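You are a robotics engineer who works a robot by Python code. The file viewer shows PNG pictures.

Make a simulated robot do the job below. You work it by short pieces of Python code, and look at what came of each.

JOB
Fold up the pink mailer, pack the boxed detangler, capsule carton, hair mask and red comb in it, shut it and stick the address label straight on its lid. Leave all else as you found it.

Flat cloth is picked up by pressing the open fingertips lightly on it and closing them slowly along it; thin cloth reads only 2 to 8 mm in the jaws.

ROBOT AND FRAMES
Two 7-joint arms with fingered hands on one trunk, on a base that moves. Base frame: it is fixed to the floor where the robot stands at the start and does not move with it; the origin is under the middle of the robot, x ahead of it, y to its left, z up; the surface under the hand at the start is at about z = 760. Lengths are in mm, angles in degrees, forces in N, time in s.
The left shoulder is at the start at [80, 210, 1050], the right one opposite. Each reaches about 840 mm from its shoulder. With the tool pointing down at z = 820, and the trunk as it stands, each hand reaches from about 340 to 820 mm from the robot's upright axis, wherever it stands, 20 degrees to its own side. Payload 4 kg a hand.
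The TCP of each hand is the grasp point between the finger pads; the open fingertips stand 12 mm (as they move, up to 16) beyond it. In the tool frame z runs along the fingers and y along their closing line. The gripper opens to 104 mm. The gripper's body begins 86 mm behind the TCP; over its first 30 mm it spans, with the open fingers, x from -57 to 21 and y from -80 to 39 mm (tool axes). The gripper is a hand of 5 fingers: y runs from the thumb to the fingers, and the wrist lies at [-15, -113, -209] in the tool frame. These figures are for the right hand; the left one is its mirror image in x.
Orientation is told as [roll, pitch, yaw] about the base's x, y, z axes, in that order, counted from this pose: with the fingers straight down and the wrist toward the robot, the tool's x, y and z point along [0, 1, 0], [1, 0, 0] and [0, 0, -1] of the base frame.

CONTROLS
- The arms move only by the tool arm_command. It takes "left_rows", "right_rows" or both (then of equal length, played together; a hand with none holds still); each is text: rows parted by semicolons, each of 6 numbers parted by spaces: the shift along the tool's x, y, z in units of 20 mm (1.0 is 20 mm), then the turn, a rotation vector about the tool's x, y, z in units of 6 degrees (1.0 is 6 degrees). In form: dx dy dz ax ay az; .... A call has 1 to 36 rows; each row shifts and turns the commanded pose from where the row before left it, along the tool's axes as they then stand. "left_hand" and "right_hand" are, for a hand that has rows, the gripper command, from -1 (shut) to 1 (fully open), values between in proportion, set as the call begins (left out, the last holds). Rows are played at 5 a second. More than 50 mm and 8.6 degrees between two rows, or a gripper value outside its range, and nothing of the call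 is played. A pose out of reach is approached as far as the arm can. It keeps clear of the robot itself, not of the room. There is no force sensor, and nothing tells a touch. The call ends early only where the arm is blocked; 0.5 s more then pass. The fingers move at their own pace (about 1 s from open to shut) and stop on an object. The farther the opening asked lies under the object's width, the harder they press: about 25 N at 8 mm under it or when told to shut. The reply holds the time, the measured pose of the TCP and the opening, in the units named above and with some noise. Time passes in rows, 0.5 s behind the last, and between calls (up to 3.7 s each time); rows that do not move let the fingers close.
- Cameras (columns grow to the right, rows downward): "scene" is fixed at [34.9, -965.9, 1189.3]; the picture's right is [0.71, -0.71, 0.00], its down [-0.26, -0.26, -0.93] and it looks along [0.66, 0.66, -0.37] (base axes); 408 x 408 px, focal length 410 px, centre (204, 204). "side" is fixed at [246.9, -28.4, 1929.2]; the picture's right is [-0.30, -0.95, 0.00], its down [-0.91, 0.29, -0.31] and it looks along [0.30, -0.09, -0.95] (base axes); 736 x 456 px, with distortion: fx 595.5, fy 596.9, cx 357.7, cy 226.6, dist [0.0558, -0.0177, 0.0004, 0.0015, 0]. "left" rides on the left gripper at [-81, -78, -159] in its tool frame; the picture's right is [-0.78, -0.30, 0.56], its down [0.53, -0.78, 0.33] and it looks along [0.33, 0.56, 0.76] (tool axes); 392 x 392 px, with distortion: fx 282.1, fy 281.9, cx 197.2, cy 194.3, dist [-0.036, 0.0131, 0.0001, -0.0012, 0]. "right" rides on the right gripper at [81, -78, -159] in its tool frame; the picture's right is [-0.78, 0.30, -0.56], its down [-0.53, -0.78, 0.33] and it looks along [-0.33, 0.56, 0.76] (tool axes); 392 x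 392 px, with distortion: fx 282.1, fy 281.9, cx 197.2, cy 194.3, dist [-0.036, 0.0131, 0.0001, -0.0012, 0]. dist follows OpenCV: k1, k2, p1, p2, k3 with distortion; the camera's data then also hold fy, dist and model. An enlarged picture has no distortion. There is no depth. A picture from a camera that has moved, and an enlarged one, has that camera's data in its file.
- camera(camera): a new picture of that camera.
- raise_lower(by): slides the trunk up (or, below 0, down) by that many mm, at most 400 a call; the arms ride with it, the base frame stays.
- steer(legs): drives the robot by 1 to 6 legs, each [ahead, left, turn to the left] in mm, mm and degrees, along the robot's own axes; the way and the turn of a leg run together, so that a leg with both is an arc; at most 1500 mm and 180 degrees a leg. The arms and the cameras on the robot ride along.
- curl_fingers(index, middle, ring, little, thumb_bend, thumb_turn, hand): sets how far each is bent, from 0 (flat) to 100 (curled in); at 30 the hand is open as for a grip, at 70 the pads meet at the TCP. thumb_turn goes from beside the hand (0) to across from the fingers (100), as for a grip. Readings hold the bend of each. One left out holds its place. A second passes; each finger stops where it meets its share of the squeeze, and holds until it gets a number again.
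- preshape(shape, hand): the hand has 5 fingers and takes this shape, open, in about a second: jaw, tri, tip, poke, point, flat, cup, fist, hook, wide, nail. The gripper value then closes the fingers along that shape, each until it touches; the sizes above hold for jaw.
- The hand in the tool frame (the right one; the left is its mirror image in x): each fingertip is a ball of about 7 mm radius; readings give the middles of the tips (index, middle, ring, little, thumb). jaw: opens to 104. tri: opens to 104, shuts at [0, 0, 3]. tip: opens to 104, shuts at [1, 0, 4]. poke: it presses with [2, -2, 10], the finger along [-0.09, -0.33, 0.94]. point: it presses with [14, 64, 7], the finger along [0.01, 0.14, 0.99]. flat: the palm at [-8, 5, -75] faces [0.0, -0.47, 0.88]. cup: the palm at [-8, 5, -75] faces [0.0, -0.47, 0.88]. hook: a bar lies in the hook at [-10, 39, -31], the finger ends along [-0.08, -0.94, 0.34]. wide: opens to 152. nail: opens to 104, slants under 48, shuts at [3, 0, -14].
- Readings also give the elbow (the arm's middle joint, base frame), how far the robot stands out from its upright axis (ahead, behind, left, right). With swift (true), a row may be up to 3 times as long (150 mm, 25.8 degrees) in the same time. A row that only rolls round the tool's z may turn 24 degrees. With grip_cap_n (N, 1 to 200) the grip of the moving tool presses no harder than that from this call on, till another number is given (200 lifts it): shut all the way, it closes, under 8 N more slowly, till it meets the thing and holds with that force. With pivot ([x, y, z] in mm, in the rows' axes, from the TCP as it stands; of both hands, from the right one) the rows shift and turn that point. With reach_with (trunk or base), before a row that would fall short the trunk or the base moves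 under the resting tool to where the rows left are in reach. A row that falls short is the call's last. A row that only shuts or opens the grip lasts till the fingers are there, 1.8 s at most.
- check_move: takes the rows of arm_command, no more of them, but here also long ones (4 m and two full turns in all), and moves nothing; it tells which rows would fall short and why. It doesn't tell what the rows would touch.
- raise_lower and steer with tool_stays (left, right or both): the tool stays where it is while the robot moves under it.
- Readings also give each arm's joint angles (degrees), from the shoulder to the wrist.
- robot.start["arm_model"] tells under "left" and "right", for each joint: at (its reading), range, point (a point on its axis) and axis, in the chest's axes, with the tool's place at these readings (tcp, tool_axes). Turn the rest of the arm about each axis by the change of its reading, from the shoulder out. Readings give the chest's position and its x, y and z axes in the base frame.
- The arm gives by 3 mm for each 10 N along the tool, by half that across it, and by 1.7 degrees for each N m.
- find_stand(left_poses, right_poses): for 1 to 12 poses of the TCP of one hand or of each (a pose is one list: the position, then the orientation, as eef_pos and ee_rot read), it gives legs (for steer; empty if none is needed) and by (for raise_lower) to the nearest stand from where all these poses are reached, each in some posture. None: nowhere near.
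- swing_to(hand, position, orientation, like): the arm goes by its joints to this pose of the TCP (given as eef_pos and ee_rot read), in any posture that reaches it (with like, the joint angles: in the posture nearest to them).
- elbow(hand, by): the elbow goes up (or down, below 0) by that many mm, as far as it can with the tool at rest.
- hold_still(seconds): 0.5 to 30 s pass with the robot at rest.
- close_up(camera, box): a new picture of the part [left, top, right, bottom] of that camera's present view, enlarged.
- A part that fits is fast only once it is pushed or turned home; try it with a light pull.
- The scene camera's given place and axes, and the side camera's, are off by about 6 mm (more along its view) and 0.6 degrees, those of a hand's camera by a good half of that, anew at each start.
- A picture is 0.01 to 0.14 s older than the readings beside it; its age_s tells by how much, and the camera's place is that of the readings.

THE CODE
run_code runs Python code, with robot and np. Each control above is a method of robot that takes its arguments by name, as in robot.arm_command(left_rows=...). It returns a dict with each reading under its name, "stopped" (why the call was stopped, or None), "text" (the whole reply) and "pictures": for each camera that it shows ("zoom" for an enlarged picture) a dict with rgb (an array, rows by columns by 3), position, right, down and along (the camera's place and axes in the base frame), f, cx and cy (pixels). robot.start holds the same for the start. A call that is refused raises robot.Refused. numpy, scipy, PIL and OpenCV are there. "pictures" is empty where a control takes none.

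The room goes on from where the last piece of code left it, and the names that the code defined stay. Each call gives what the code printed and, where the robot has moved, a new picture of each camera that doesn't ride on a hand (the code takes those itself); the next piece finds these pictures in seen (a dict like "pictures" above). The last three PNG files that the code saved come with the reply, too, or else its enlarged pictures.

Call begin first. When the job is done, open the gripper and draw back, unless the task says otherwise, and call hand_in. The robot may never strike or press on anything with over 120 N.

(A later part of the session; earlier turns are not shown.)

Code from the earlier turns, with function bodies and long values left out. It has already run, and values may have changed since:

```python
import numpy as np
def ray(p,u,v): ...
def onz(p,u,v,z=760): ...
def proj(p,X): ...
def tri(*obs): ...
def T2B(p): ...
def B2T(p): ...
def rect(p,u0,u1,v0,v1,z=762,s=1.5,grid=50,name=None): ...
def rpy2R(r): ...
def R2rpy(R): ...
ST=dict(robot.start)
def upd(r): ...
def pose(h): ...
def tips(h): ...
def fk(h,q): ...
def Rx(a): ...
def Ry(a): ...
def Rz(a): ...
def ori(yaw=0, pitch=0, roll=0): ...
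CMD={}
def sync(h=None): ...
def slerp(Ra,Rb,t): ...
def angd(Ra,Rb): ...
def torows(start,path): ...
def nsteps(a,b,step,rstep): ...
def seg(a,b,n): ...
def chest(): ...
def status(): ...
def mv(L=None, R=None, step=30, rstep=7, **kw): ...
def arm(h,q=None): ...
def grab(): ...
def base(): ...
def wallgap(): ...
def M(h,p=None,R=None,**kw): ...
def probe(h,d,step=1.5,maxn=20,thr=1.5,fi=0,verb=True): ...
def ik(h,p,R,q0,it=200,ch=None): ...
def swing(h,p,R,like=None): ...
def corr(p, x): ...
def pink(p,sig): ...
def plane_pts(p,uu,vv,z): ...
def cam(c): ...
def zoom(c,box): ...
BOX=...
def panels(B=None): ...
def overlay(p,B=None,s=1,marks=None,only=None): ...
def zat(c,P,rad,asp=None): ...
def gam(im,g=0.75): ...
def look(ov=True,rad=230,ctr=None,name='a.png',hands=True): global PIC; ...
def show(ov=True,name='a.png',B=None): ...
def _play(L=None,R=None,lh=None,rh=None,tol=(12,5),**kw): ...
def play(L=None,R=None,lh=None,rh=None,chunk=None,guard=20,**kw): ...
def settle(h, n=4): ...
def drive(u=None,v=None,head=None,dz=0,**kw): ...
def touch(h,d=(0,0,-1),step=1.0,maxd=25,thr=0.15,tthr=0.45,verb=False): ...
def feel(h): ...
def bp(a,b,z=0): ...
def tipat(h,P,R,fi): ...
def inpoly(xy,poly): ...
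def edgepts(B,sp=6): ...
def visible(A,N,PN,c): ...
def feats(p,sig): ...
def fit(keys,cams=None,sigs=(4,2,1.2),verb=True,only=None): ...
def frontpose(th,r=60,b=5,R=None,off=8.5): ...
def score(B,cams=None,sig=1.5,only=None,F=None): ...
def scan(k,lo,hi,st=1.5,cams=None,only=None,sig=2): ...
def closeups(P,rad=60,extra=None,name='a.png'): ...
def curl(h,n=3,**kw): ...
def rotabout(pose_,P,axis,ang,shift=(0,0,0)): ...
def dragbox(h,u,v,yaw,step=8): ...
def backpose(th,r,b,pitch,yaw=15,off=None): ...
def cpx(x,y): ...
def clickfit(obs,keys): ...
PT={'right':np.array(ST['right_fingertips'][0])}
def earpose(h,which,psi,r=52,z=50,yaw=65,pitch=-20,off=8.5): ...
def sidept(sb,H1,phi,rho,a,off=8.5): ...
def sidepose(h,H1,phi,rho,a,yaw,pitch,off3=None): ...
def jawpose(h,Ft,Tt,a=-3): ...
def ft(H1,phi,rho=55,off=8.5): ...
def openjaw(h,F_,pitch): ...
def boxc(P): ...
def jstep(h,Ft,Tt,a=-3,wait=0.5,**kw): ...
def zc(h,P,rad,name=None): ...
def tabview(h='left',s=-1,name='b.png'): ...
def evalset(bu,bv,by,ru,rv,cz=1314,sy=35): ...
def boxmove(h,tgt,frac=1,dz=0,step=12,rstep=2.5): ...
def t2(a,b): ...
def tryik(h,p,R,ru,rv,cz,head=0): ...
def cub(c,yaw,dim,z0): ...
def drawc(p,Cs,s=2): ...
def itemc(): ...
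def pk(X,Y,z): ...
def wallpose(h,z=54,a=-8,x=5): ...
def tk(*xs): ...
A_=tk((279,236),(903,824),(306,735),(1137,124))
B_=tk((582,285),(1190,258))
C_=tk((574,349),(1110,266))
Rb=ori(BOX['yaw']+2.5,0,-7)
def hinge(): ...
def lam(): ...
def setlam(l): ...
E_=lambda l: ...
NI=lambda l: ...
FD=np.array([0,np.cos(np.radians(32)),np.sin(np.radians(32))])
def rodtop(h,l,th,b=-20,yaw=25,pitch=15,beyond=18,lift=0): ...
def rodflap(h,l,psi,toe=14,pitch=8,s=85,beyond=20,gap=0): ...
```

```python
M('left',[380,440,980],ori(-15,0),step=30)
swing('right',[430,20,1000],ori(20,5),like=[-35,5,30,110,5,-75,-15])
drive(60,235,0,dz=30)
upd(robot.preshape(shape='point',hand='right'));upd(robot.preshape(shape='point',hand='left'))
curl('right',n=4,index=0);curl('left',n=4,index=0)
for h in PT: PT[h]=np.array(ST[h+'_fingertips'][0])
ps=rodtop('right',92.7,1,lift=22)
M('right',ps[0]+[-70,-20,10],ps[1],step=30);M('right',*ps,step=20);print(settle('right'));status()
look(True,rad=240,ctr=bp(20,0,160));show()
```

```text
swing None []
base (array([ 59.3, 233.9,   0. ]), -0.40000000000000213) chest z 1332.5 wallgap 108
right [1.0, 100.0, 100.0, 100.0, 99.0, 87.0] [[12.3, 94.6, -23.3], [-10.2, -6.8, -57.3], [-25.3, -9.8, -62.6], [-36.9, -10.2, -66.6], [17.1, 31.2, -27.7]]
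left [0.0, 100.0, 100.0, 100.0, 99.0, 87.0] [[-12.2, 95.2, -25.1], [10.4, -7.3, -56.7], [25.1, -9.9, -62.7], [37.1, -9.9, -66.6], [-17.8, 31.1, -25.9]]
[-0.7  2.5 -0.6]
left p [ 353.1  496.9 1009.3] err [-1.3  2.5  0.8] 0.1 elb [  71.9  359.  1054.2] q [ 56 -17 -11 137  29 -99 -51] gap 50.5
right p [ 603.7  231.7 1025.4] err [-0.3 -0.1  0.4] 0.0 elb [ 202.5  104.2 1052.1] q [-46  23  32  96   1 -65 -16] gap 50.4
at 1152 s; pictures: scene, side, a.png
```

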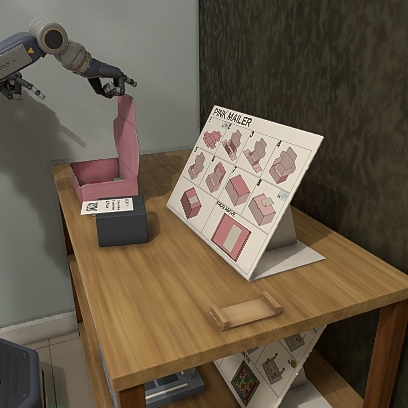

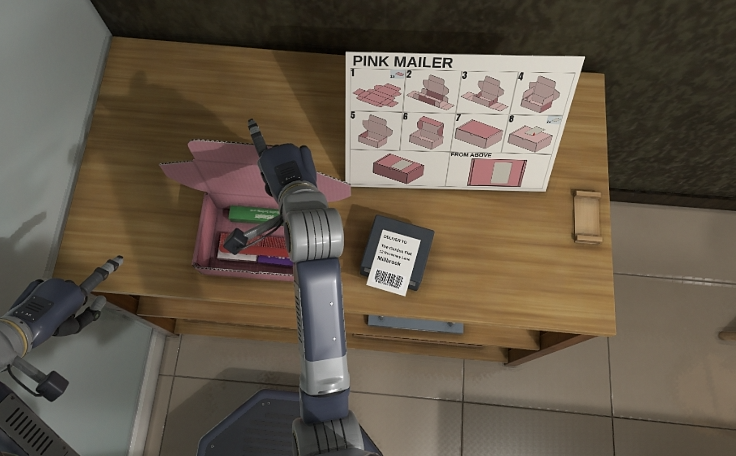

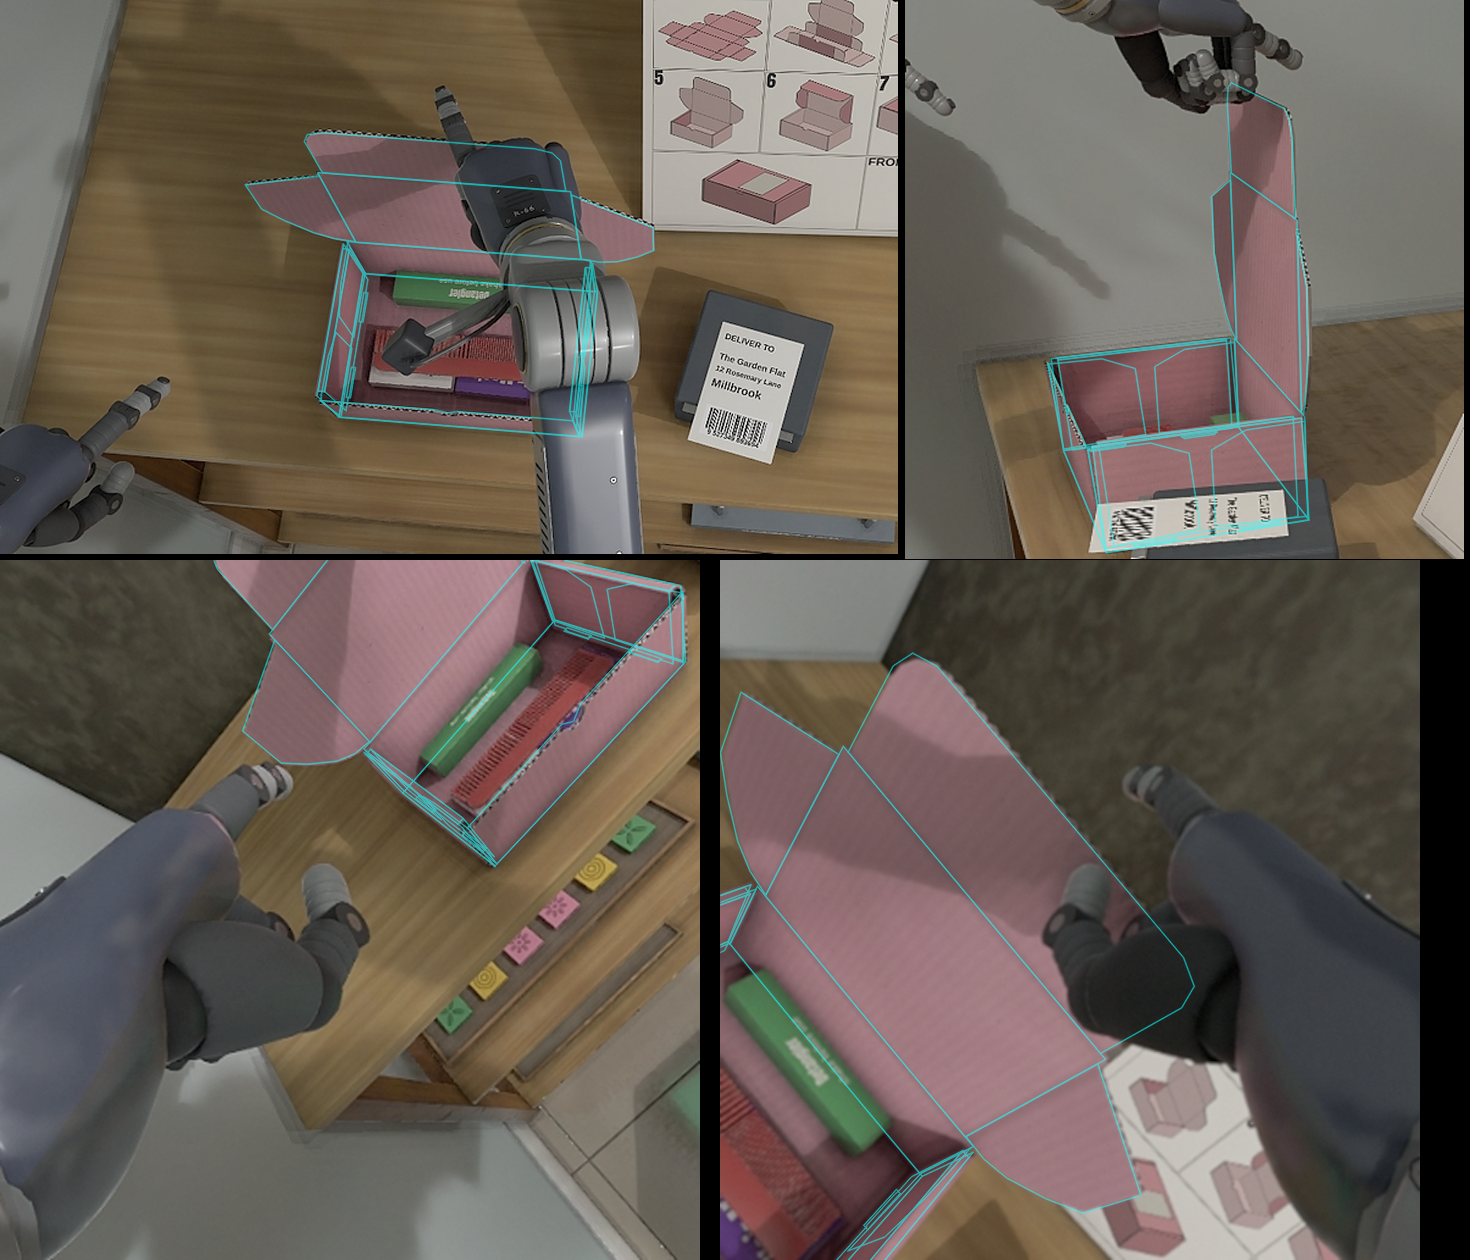

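```python
M('right',*rodtop('right',92.7,1,lift=1),step=7)
thf=lambda l:1+min(13,max(0,92-l)*0.35)
play(R=[rodtop('right',l,thf(l),lift=-1.5) for l in np.arange(91,63,-2.5)]);print(feel('right'))
setlam(66);BOX['tuck']=thf(66)
look(True,rad=240,ctr=bp(20,0,160));fit(['lid','tuck','B','u'],sigs=(4,2,1.2));print(lam());show()
```

```text
right dp [ 1.2 -1.8  1.6] drot [0.26, -0.54, -0.14]
{'lid': 21.4, 'tuck': 6.4, 'B': 93.5, 'u': 567.5} score 1206
65.07614604907391
at 1156 s; pictures: scene, side, a.png
```

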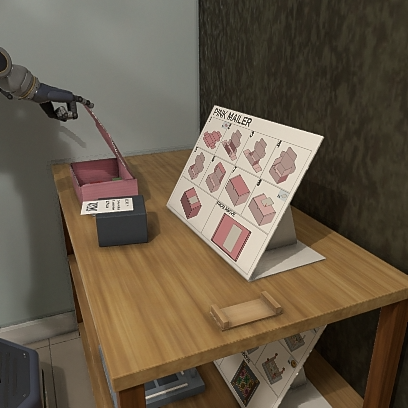

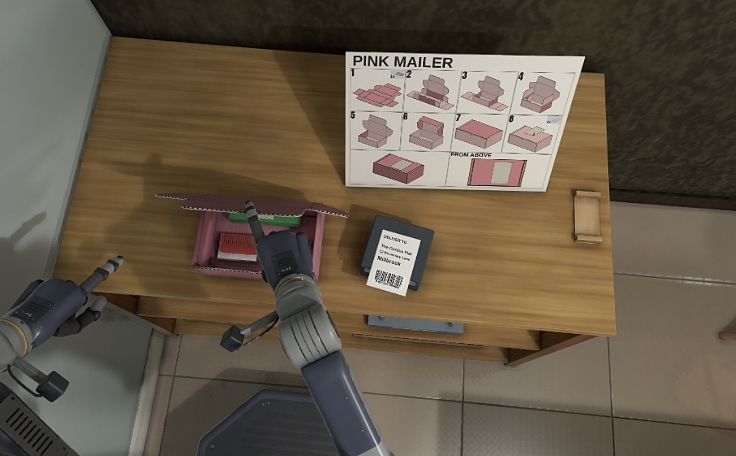

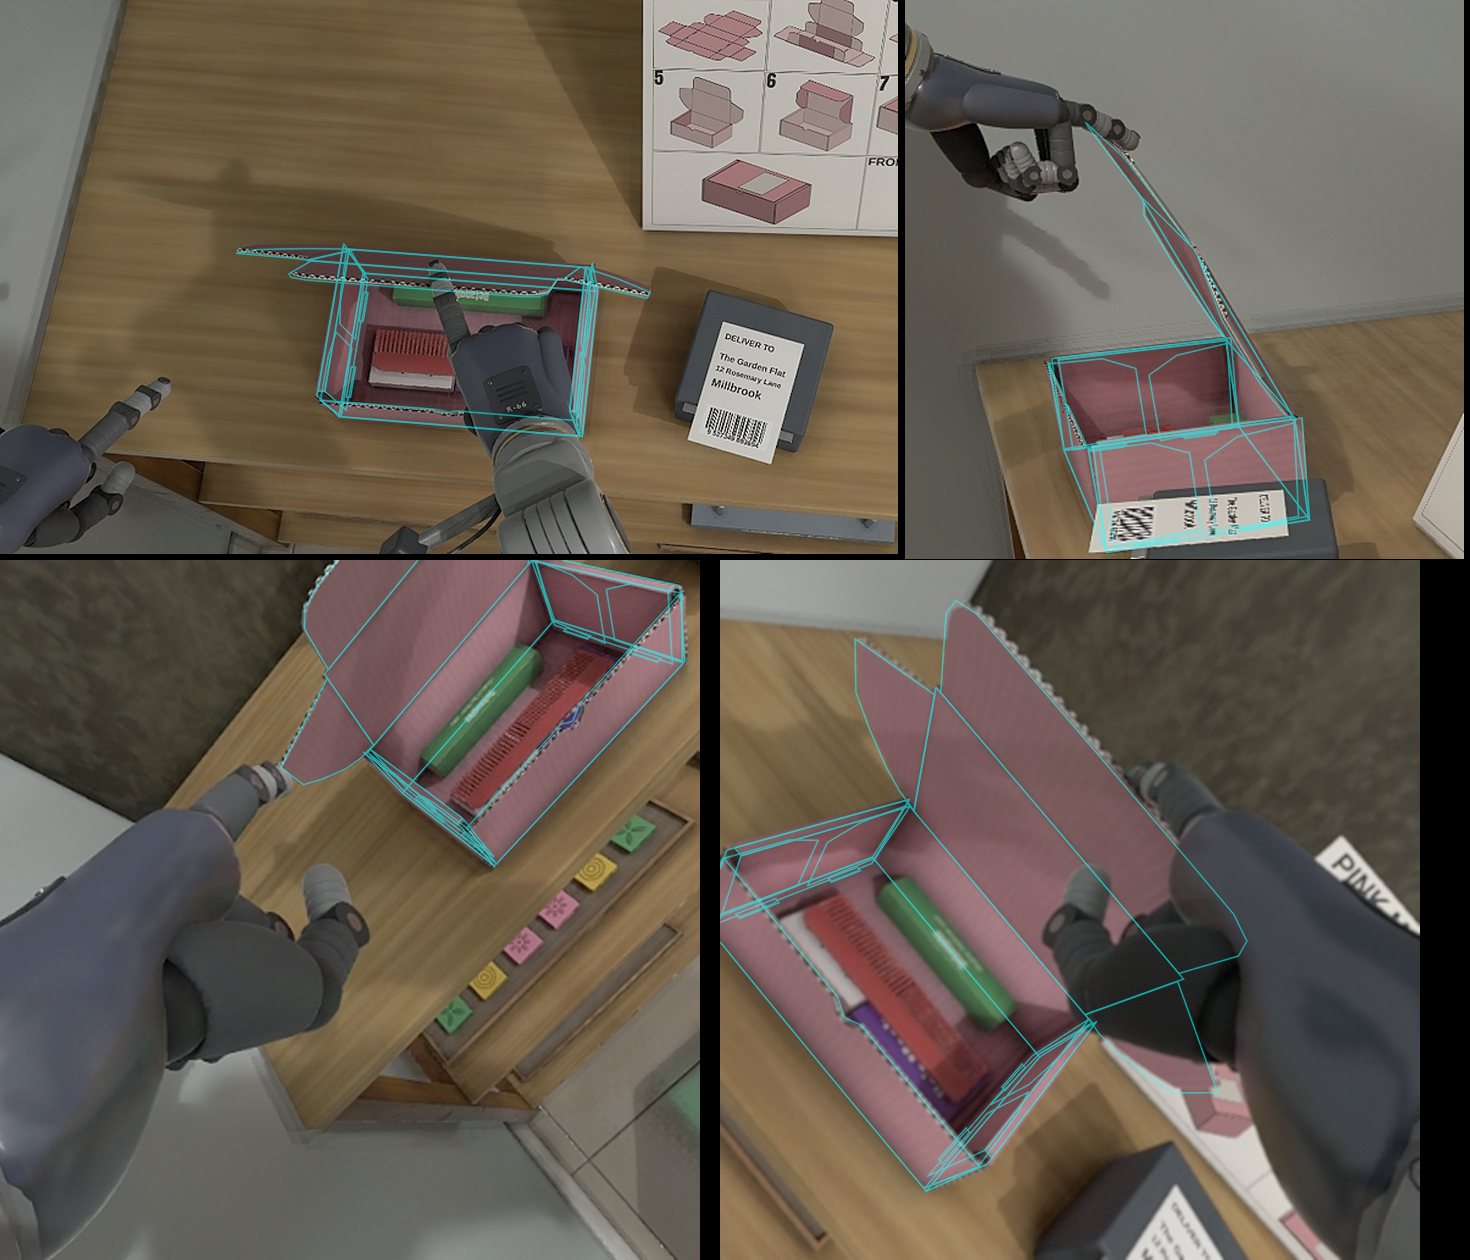

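```python
thf=lambda l:6.5+min(5,max(0,65-l)*0.15)
play(R=[rodtop('right',l,thf(l),lift=-1,beyond=min(25,18+(64-l)*0.5)) for l in np.arange(62,26,-2.5)]);print(feel('right'))
setlam(28);BOX['tuck']=thf(28)
look(True,rad=240,ctr=bp(0,0,120),name='b.png');fit(['lid','tuck','B','u'],sigs=(4,2,1.2));print(lam());show(name='b.png')
play(R=[rodtop('right',l,max(0,thf(l)-(l-27)*0.3),lift=(l-27)*0.3,beyond=25) for l in np.arange(30,75,4)])
M('right',CMD['right'][0]+[-10,-10,25],step=15);M('right',CMD['right'][0]+[-60,-150,0],step=25)
BOX['B']=90;setlam(63);BOX['tuck']=2
look(True,rad=240,ctr=bp(0,0,120));scan('lid',10,45);fit(['lid','tuck','B','u','v','yaw'],sigs=(4,2,1.2));print(lam());show()
```

```text
right dp [-1.1 -0.7  1.7] drot [0.13, -0.49, 0.04]
{'lid': 61.8, 'tuck': 4.2, 'B': 92.1, 'u': 567.9} score 1117
26.16396228509523
lid [(38.5, 320), (22.0, 183)]
{'lid': 32.5, 'tuck': 11.9, 'B': 92.5, 'u': 567.8, 'v': 288.0, 'yaw': 1.1} score 1193
55.01940275043193
at 1165 s; pictures: scene, side, b.png, a.png
```

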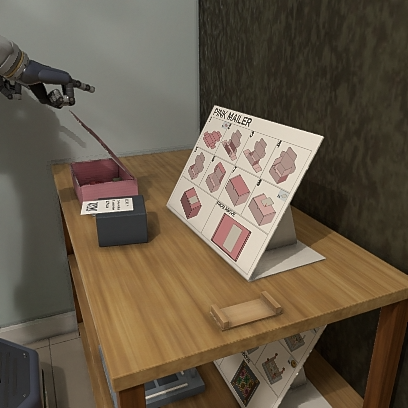

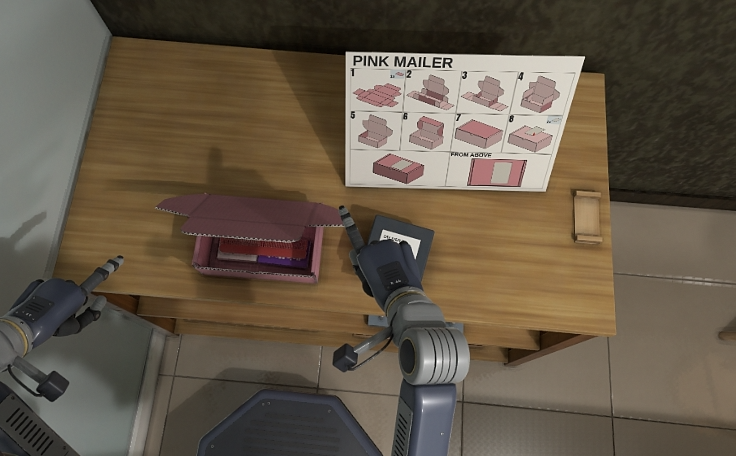

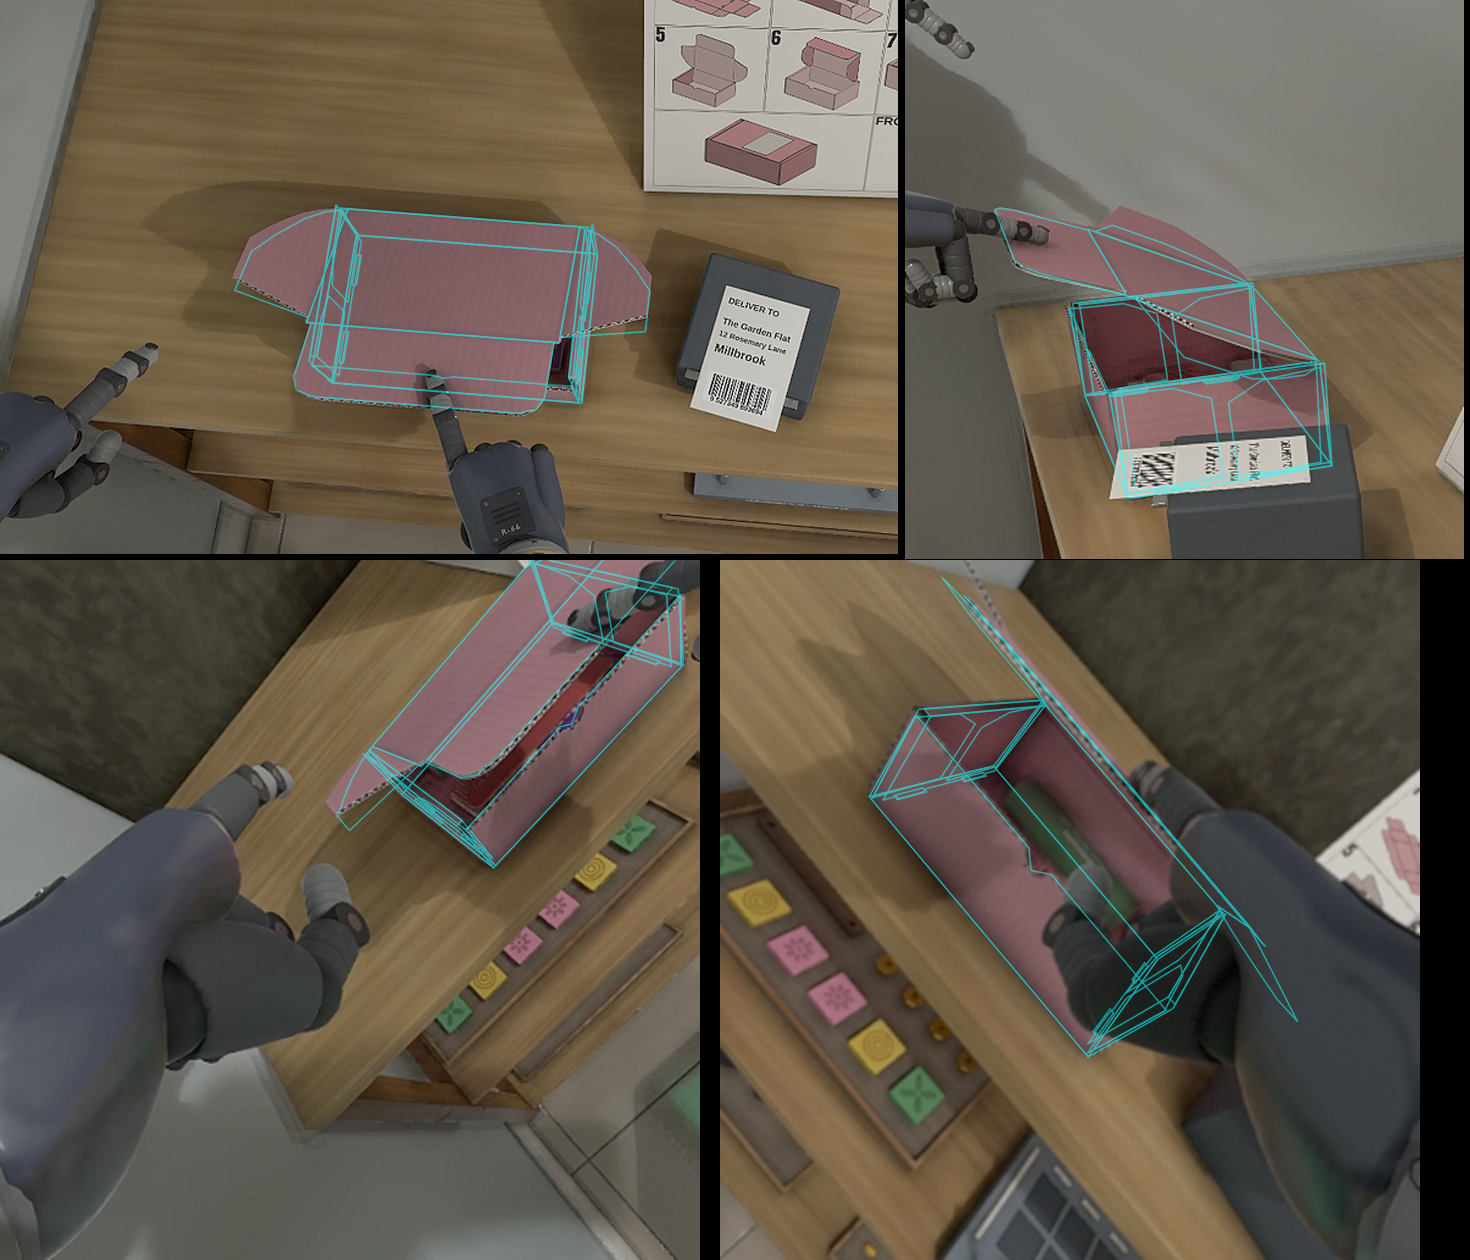

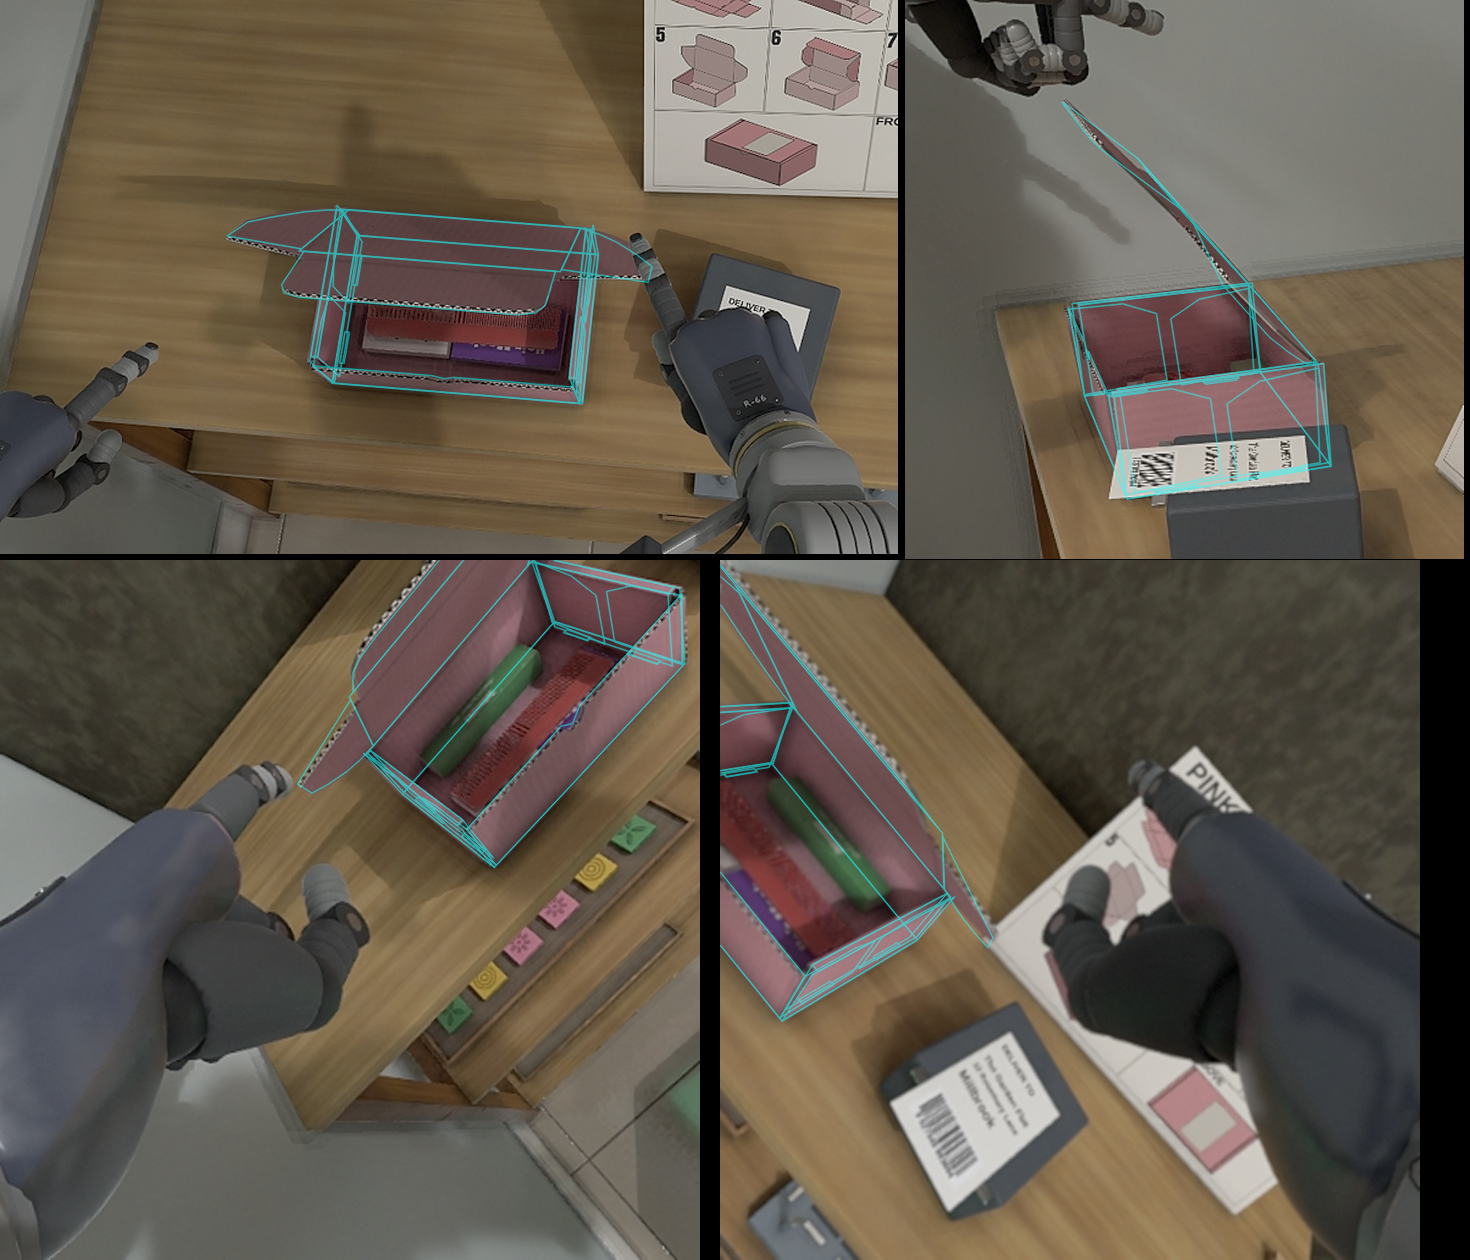

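```python
fit(['lidL','lidR','lid','tuck'],sigs=(2,1.2));print(lam())
pr=rodflap('right',55,6,gap=12);pl=rodflap('left',55,0,gap=12)
mv(L=(pl[0]+[-90,10,20],pl[1]),R=(pr[0]+[-20,-25,70],pr[1]),step=25);print(wallgap())
mv(L=pl,R=pr,step=15);print(settle('left'),settle('right'),wallgap());status()
look(True,rad=240,ctr=bp(0,0,120));show()
```

```text
{'lidL': 2.8, 'lidR': 6.7, 'lid': 32.5, 'tuck': 11.9} score 1226
55.00039698710728
78.8897294301189
[-1.5  0.4  0.8] [ 1.  -1.8 -1.6] 90.96221589973766
left p [515.6 510.5 863.9] err [ 0.6 -0.4 -0.3] 0.0 elb [ 112.5  423.9 1035.3] q [ 48  -3 -22  93  32 -57 -49] gap 50.5
right p [519.   62.4 858.4] err [-0.2  0.4  0.7] 0.0 elb [  84.4   -3.7 1038.2] q [-39  -8  37  95  18 -45 -18] gap 53.4
at 1173 s; pictures: scene, side, a.png
```

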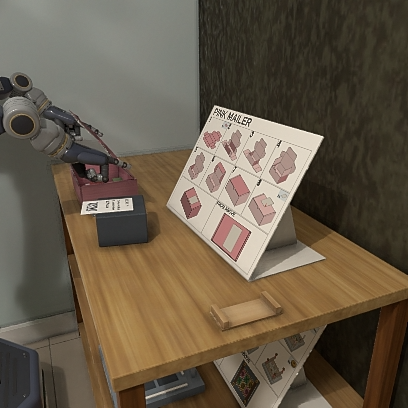

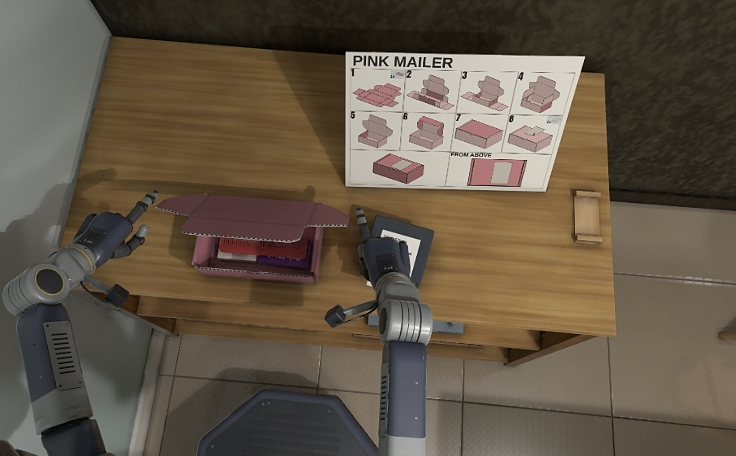

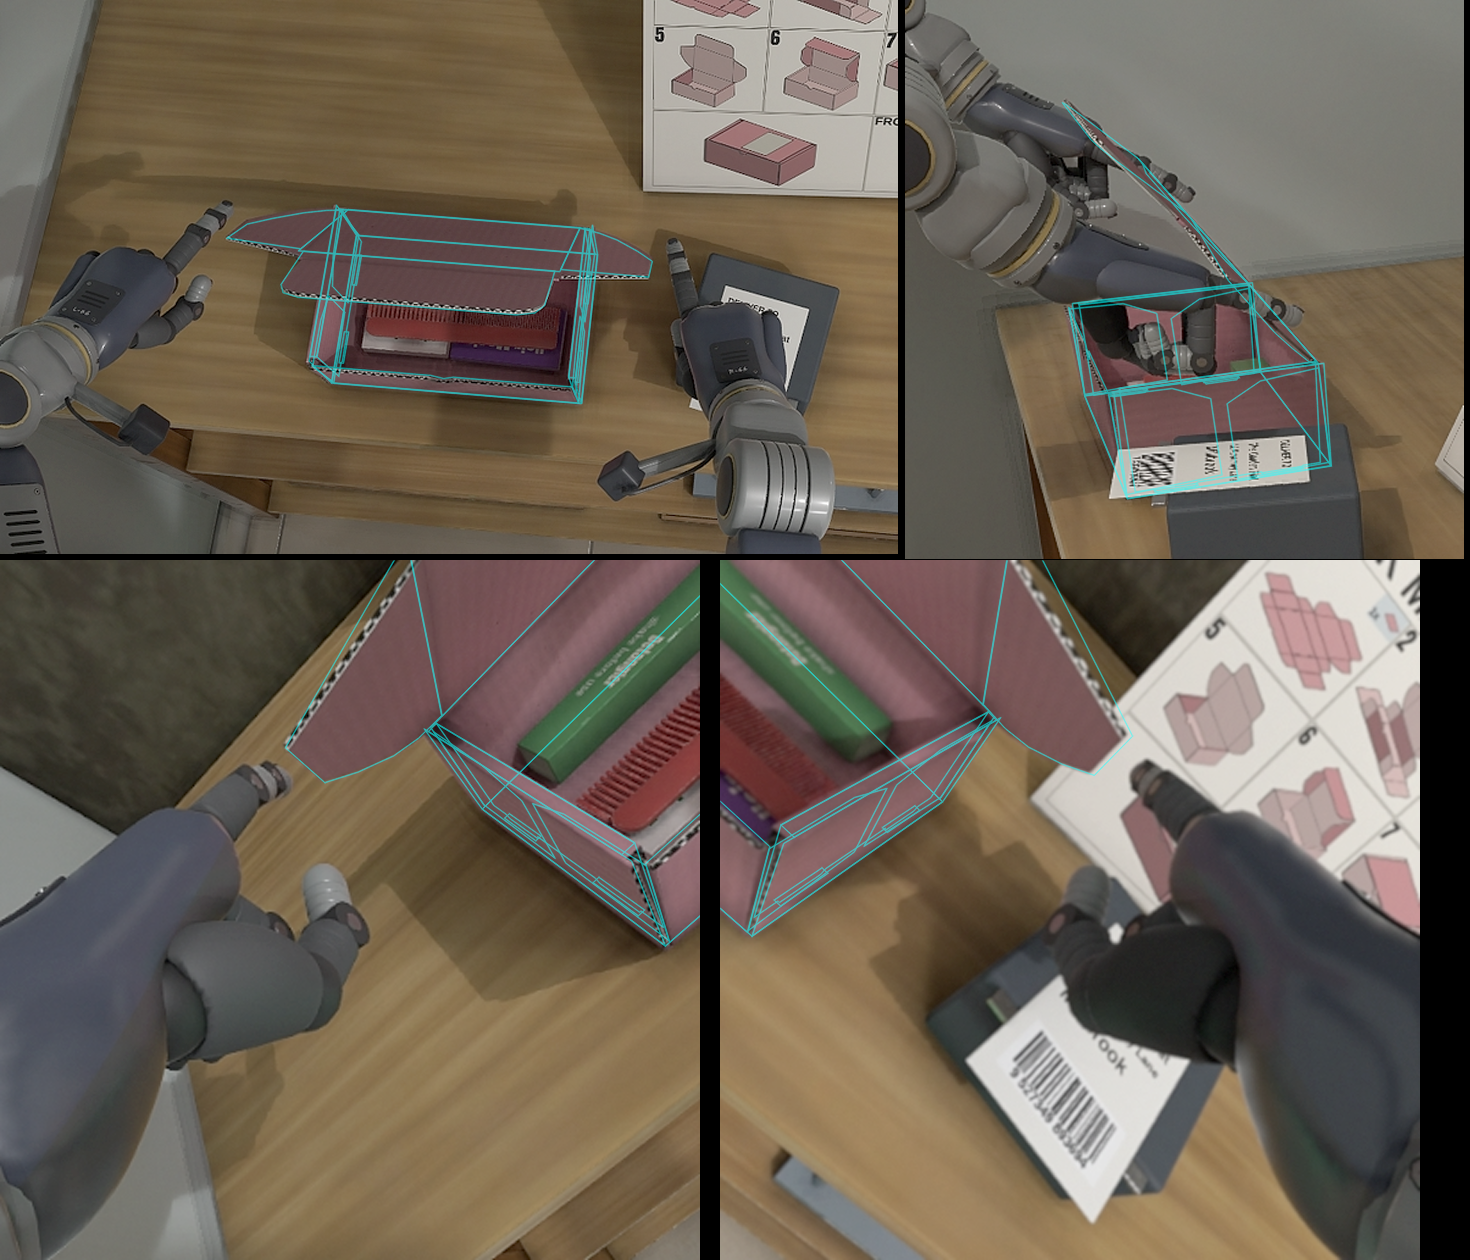

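```python
lf=lambda p:float(np.interp(p,[0,10,20,30,45,60,80,100],[55,58,64,70,75,78,80,80]))
def both(ps,l=None,**k):
    return dict(L=[rodflap('left',lf(p) if l is None else l,p,**k) for p in ps],R=[rodflap('right',lf(p) if l is None else l,p,**k) for p in ps])
K=dict(pitch=18,beyond=24)
mv(L=rodflap('left',55,2,gap=6,**K),R=rodflap('right',55,5,gap=6,**K),step=8,rstep=3)
mv(L=rodflap('left',55,2,gap=0,**K),R=rodflap('right',55,5,gap=0,**K),step=3)
play(**both(np.arange(8,47,3),**K));print(feel('left'),feel('right'))
setlam(73);BOX.update(lidL=44,lidR=44,tuck=8)
look(True,rad=220,ctr=bp(0,0,120));fit(['lid','lidL','lidR','tuck','B','u','v','yaw'],sigs=(4,2,1.2));print(lam());show()
```

```text
left dp [ 1.1  0.6 -0.3] drot [-0.3, -0.03, 0.14] right dp [-0.4 -0.6  1. ] drot [0.21, -0.05, -0.3]
{'lid': 8.9, 'lidL': 30.8, 'lidR': 47.5, 'tuck': 8.6, 'B': 100.1, 'u': 564.1, 'v': 280.7, 'yaw': 6.8} score 606
71.0225883130905
at 1182 s; pictures: scene, side, a.png
```

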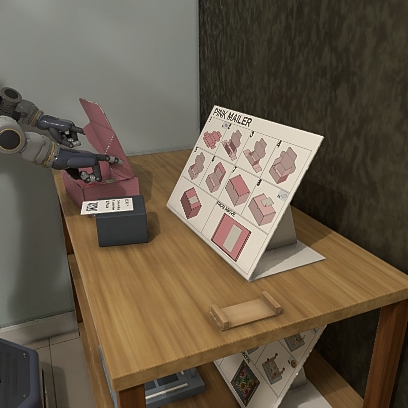

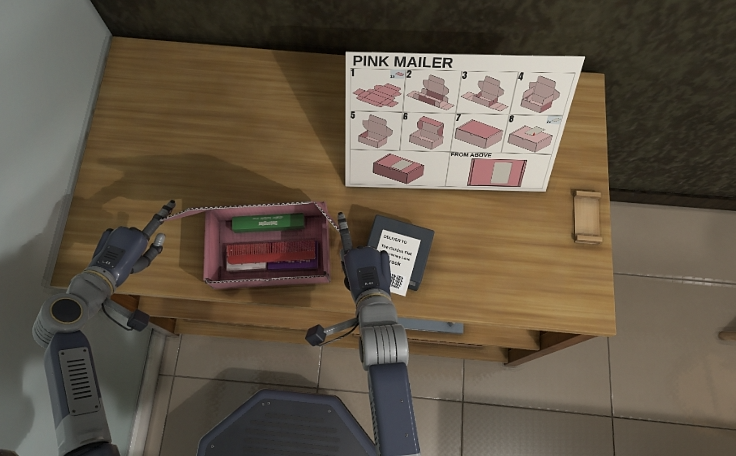

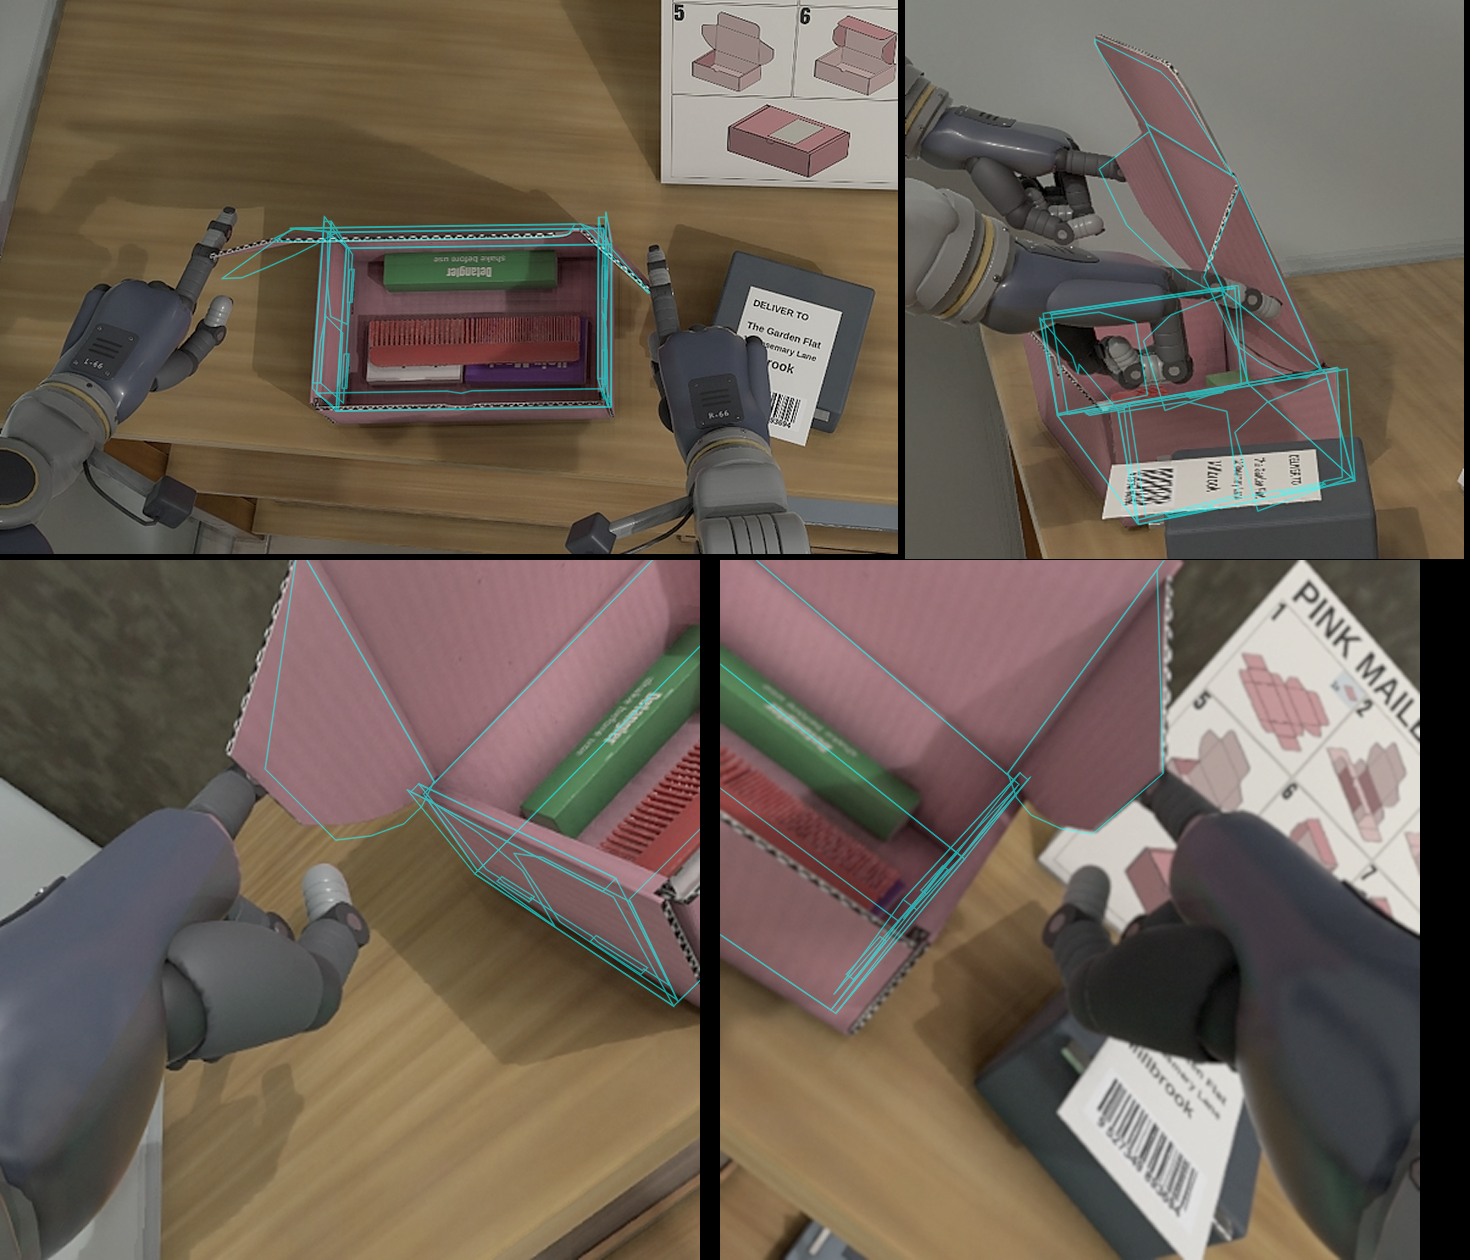

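```python
BOX.update(u=555,v=278,yaw=6.5,B=92,lid=17,lidL=14,lidR=50,F=88)
fit(['u','v','yaw'],sigs=(4,2,1.2),only=['F','L','R','L3','R3','L2','R2'])
fit(['lid','lidL','lidR','tuck','B'],sigs=(4,2,1.2),only=['B','lid','lidL','lidR','tuck'])
fit(['lid','lidL','lidR','tuck','B','u','v','yaw','F','pitch','roll'],sigs=(2,1.2));print(lam());show()
for h in PT: print(h,boxc(tips(h)[0]),ST[h+'_fingertips'][0])
```

```text
{'u': 554.1, 'v': 279.4, 'yaw': 7.8} score 310
{'lid': 18.6, 'lidL': 12.3, 'lidR': 46.2, 'tuck': 5.4, 'B': 92.0} score 293
{'lid': 18.3, 'lidL': 13.2, 'lidR': 46.7, 'tuck': 6.0, 'B': 92.2, 'u': 554.2, 'v': 279.3, 'yaw': 7.8, 'F': 87.3, 'pitch': -0.1, 'roll': -0.0} score 769
69.47849053949405
right [  19.6 -154.3  143.5] [11.4, 96.8, -23.8]
left [ 61.  171.7 143.2] [-1.5, 95.8, -25.2]
at 1182 s; pictures: a.png
```

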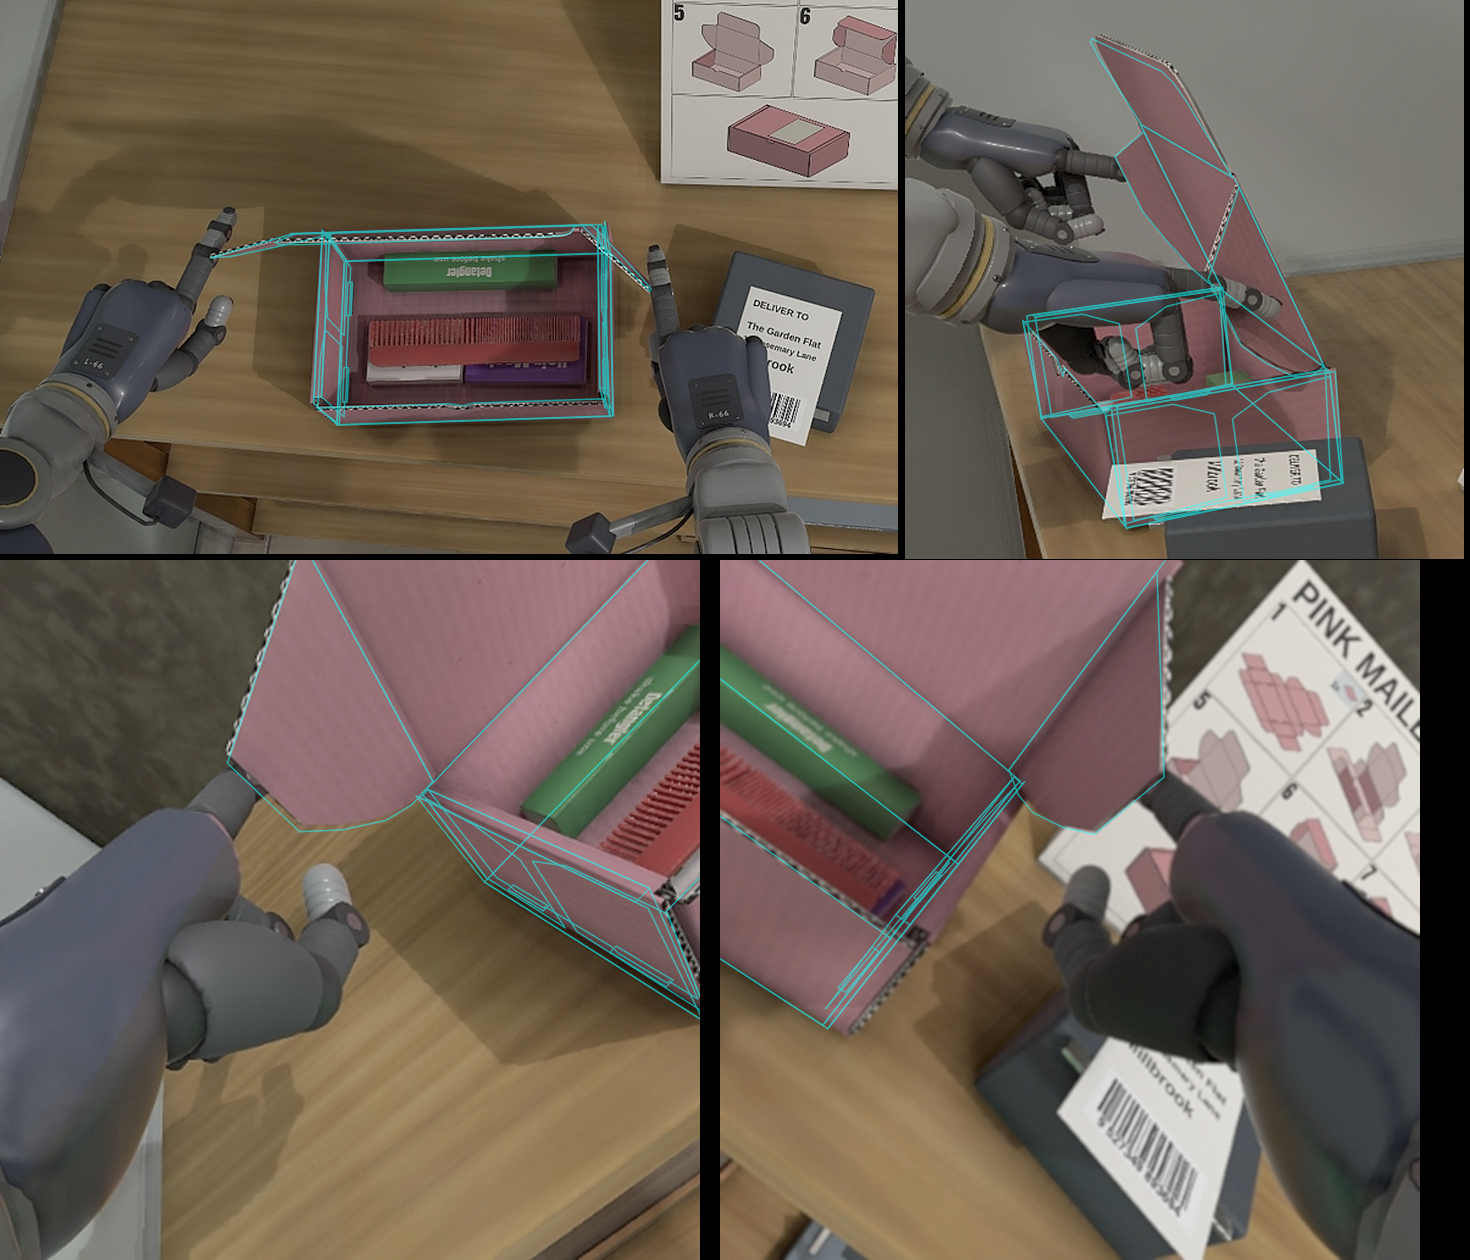

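```python
P=[rodflap('right',l,p,toe=t,pitch=18,s=s,beyond=by) for l,p,t,s,by in zip(np.linspace(70,76,9),np.linspace(50,80,9),np.linspace(7,5,9),np.linspace(96,90,9),np.linspace(33,40,9))]
print(P[0][0]-CMD['right'][0])
play(R=P);print(feel('left'),feel('right'))
def refit(extra=(),sg=(4,2,1.2)):
    fit(['u','v','yaw'],sigs=sg,only=['F','L','R','L3','R3','L2','R2'],verb=False)
    fit(['lid','lidL','lidR','tuck'],sigs=sg,only=['B','lid','lidL','lidR','tuck'],verb=False)
    fit(['lid','lidL','lidR','tuck','B','u','v','yaw','F']+list(extra),sigs=(2,1.2));print('lam %.1f'%lam())
    for h in PT: print(h,boxc(tips(h)[0]),ST[h+'_fingertips'][0])
BOX.update(pitch=0,roll=0,lidR=85,lidL=20);setlam(76)
look(True,rad=220,ctr=bp(0,0,120));refit();show()
```

```text
[-0.2 -1.4  0.6]
left dp [0.  2.  2.5] drot [-0.23, -0.15, 0.17] right dp [-1.2  0.8 -0. ] drot [-0.09, -0.02, -0.29]
{'lid': 18.8, 'lidL': 7.4, 'lidR': 86.7, 'tuck': 6.4, 'B': 94.0, 'u': 562.0, 'v': 273.9, 'yaw': 13.2, 'F': 85.9} score 821
lam 67.2
right [   0.9 -114.2  142. ] [14.2, 96.2, -26.1]
left [ 60.3 159.8 138.8] [-18.2, 91.3, -18.9]
at 1185 s; pictures: scene, side, a.png
```

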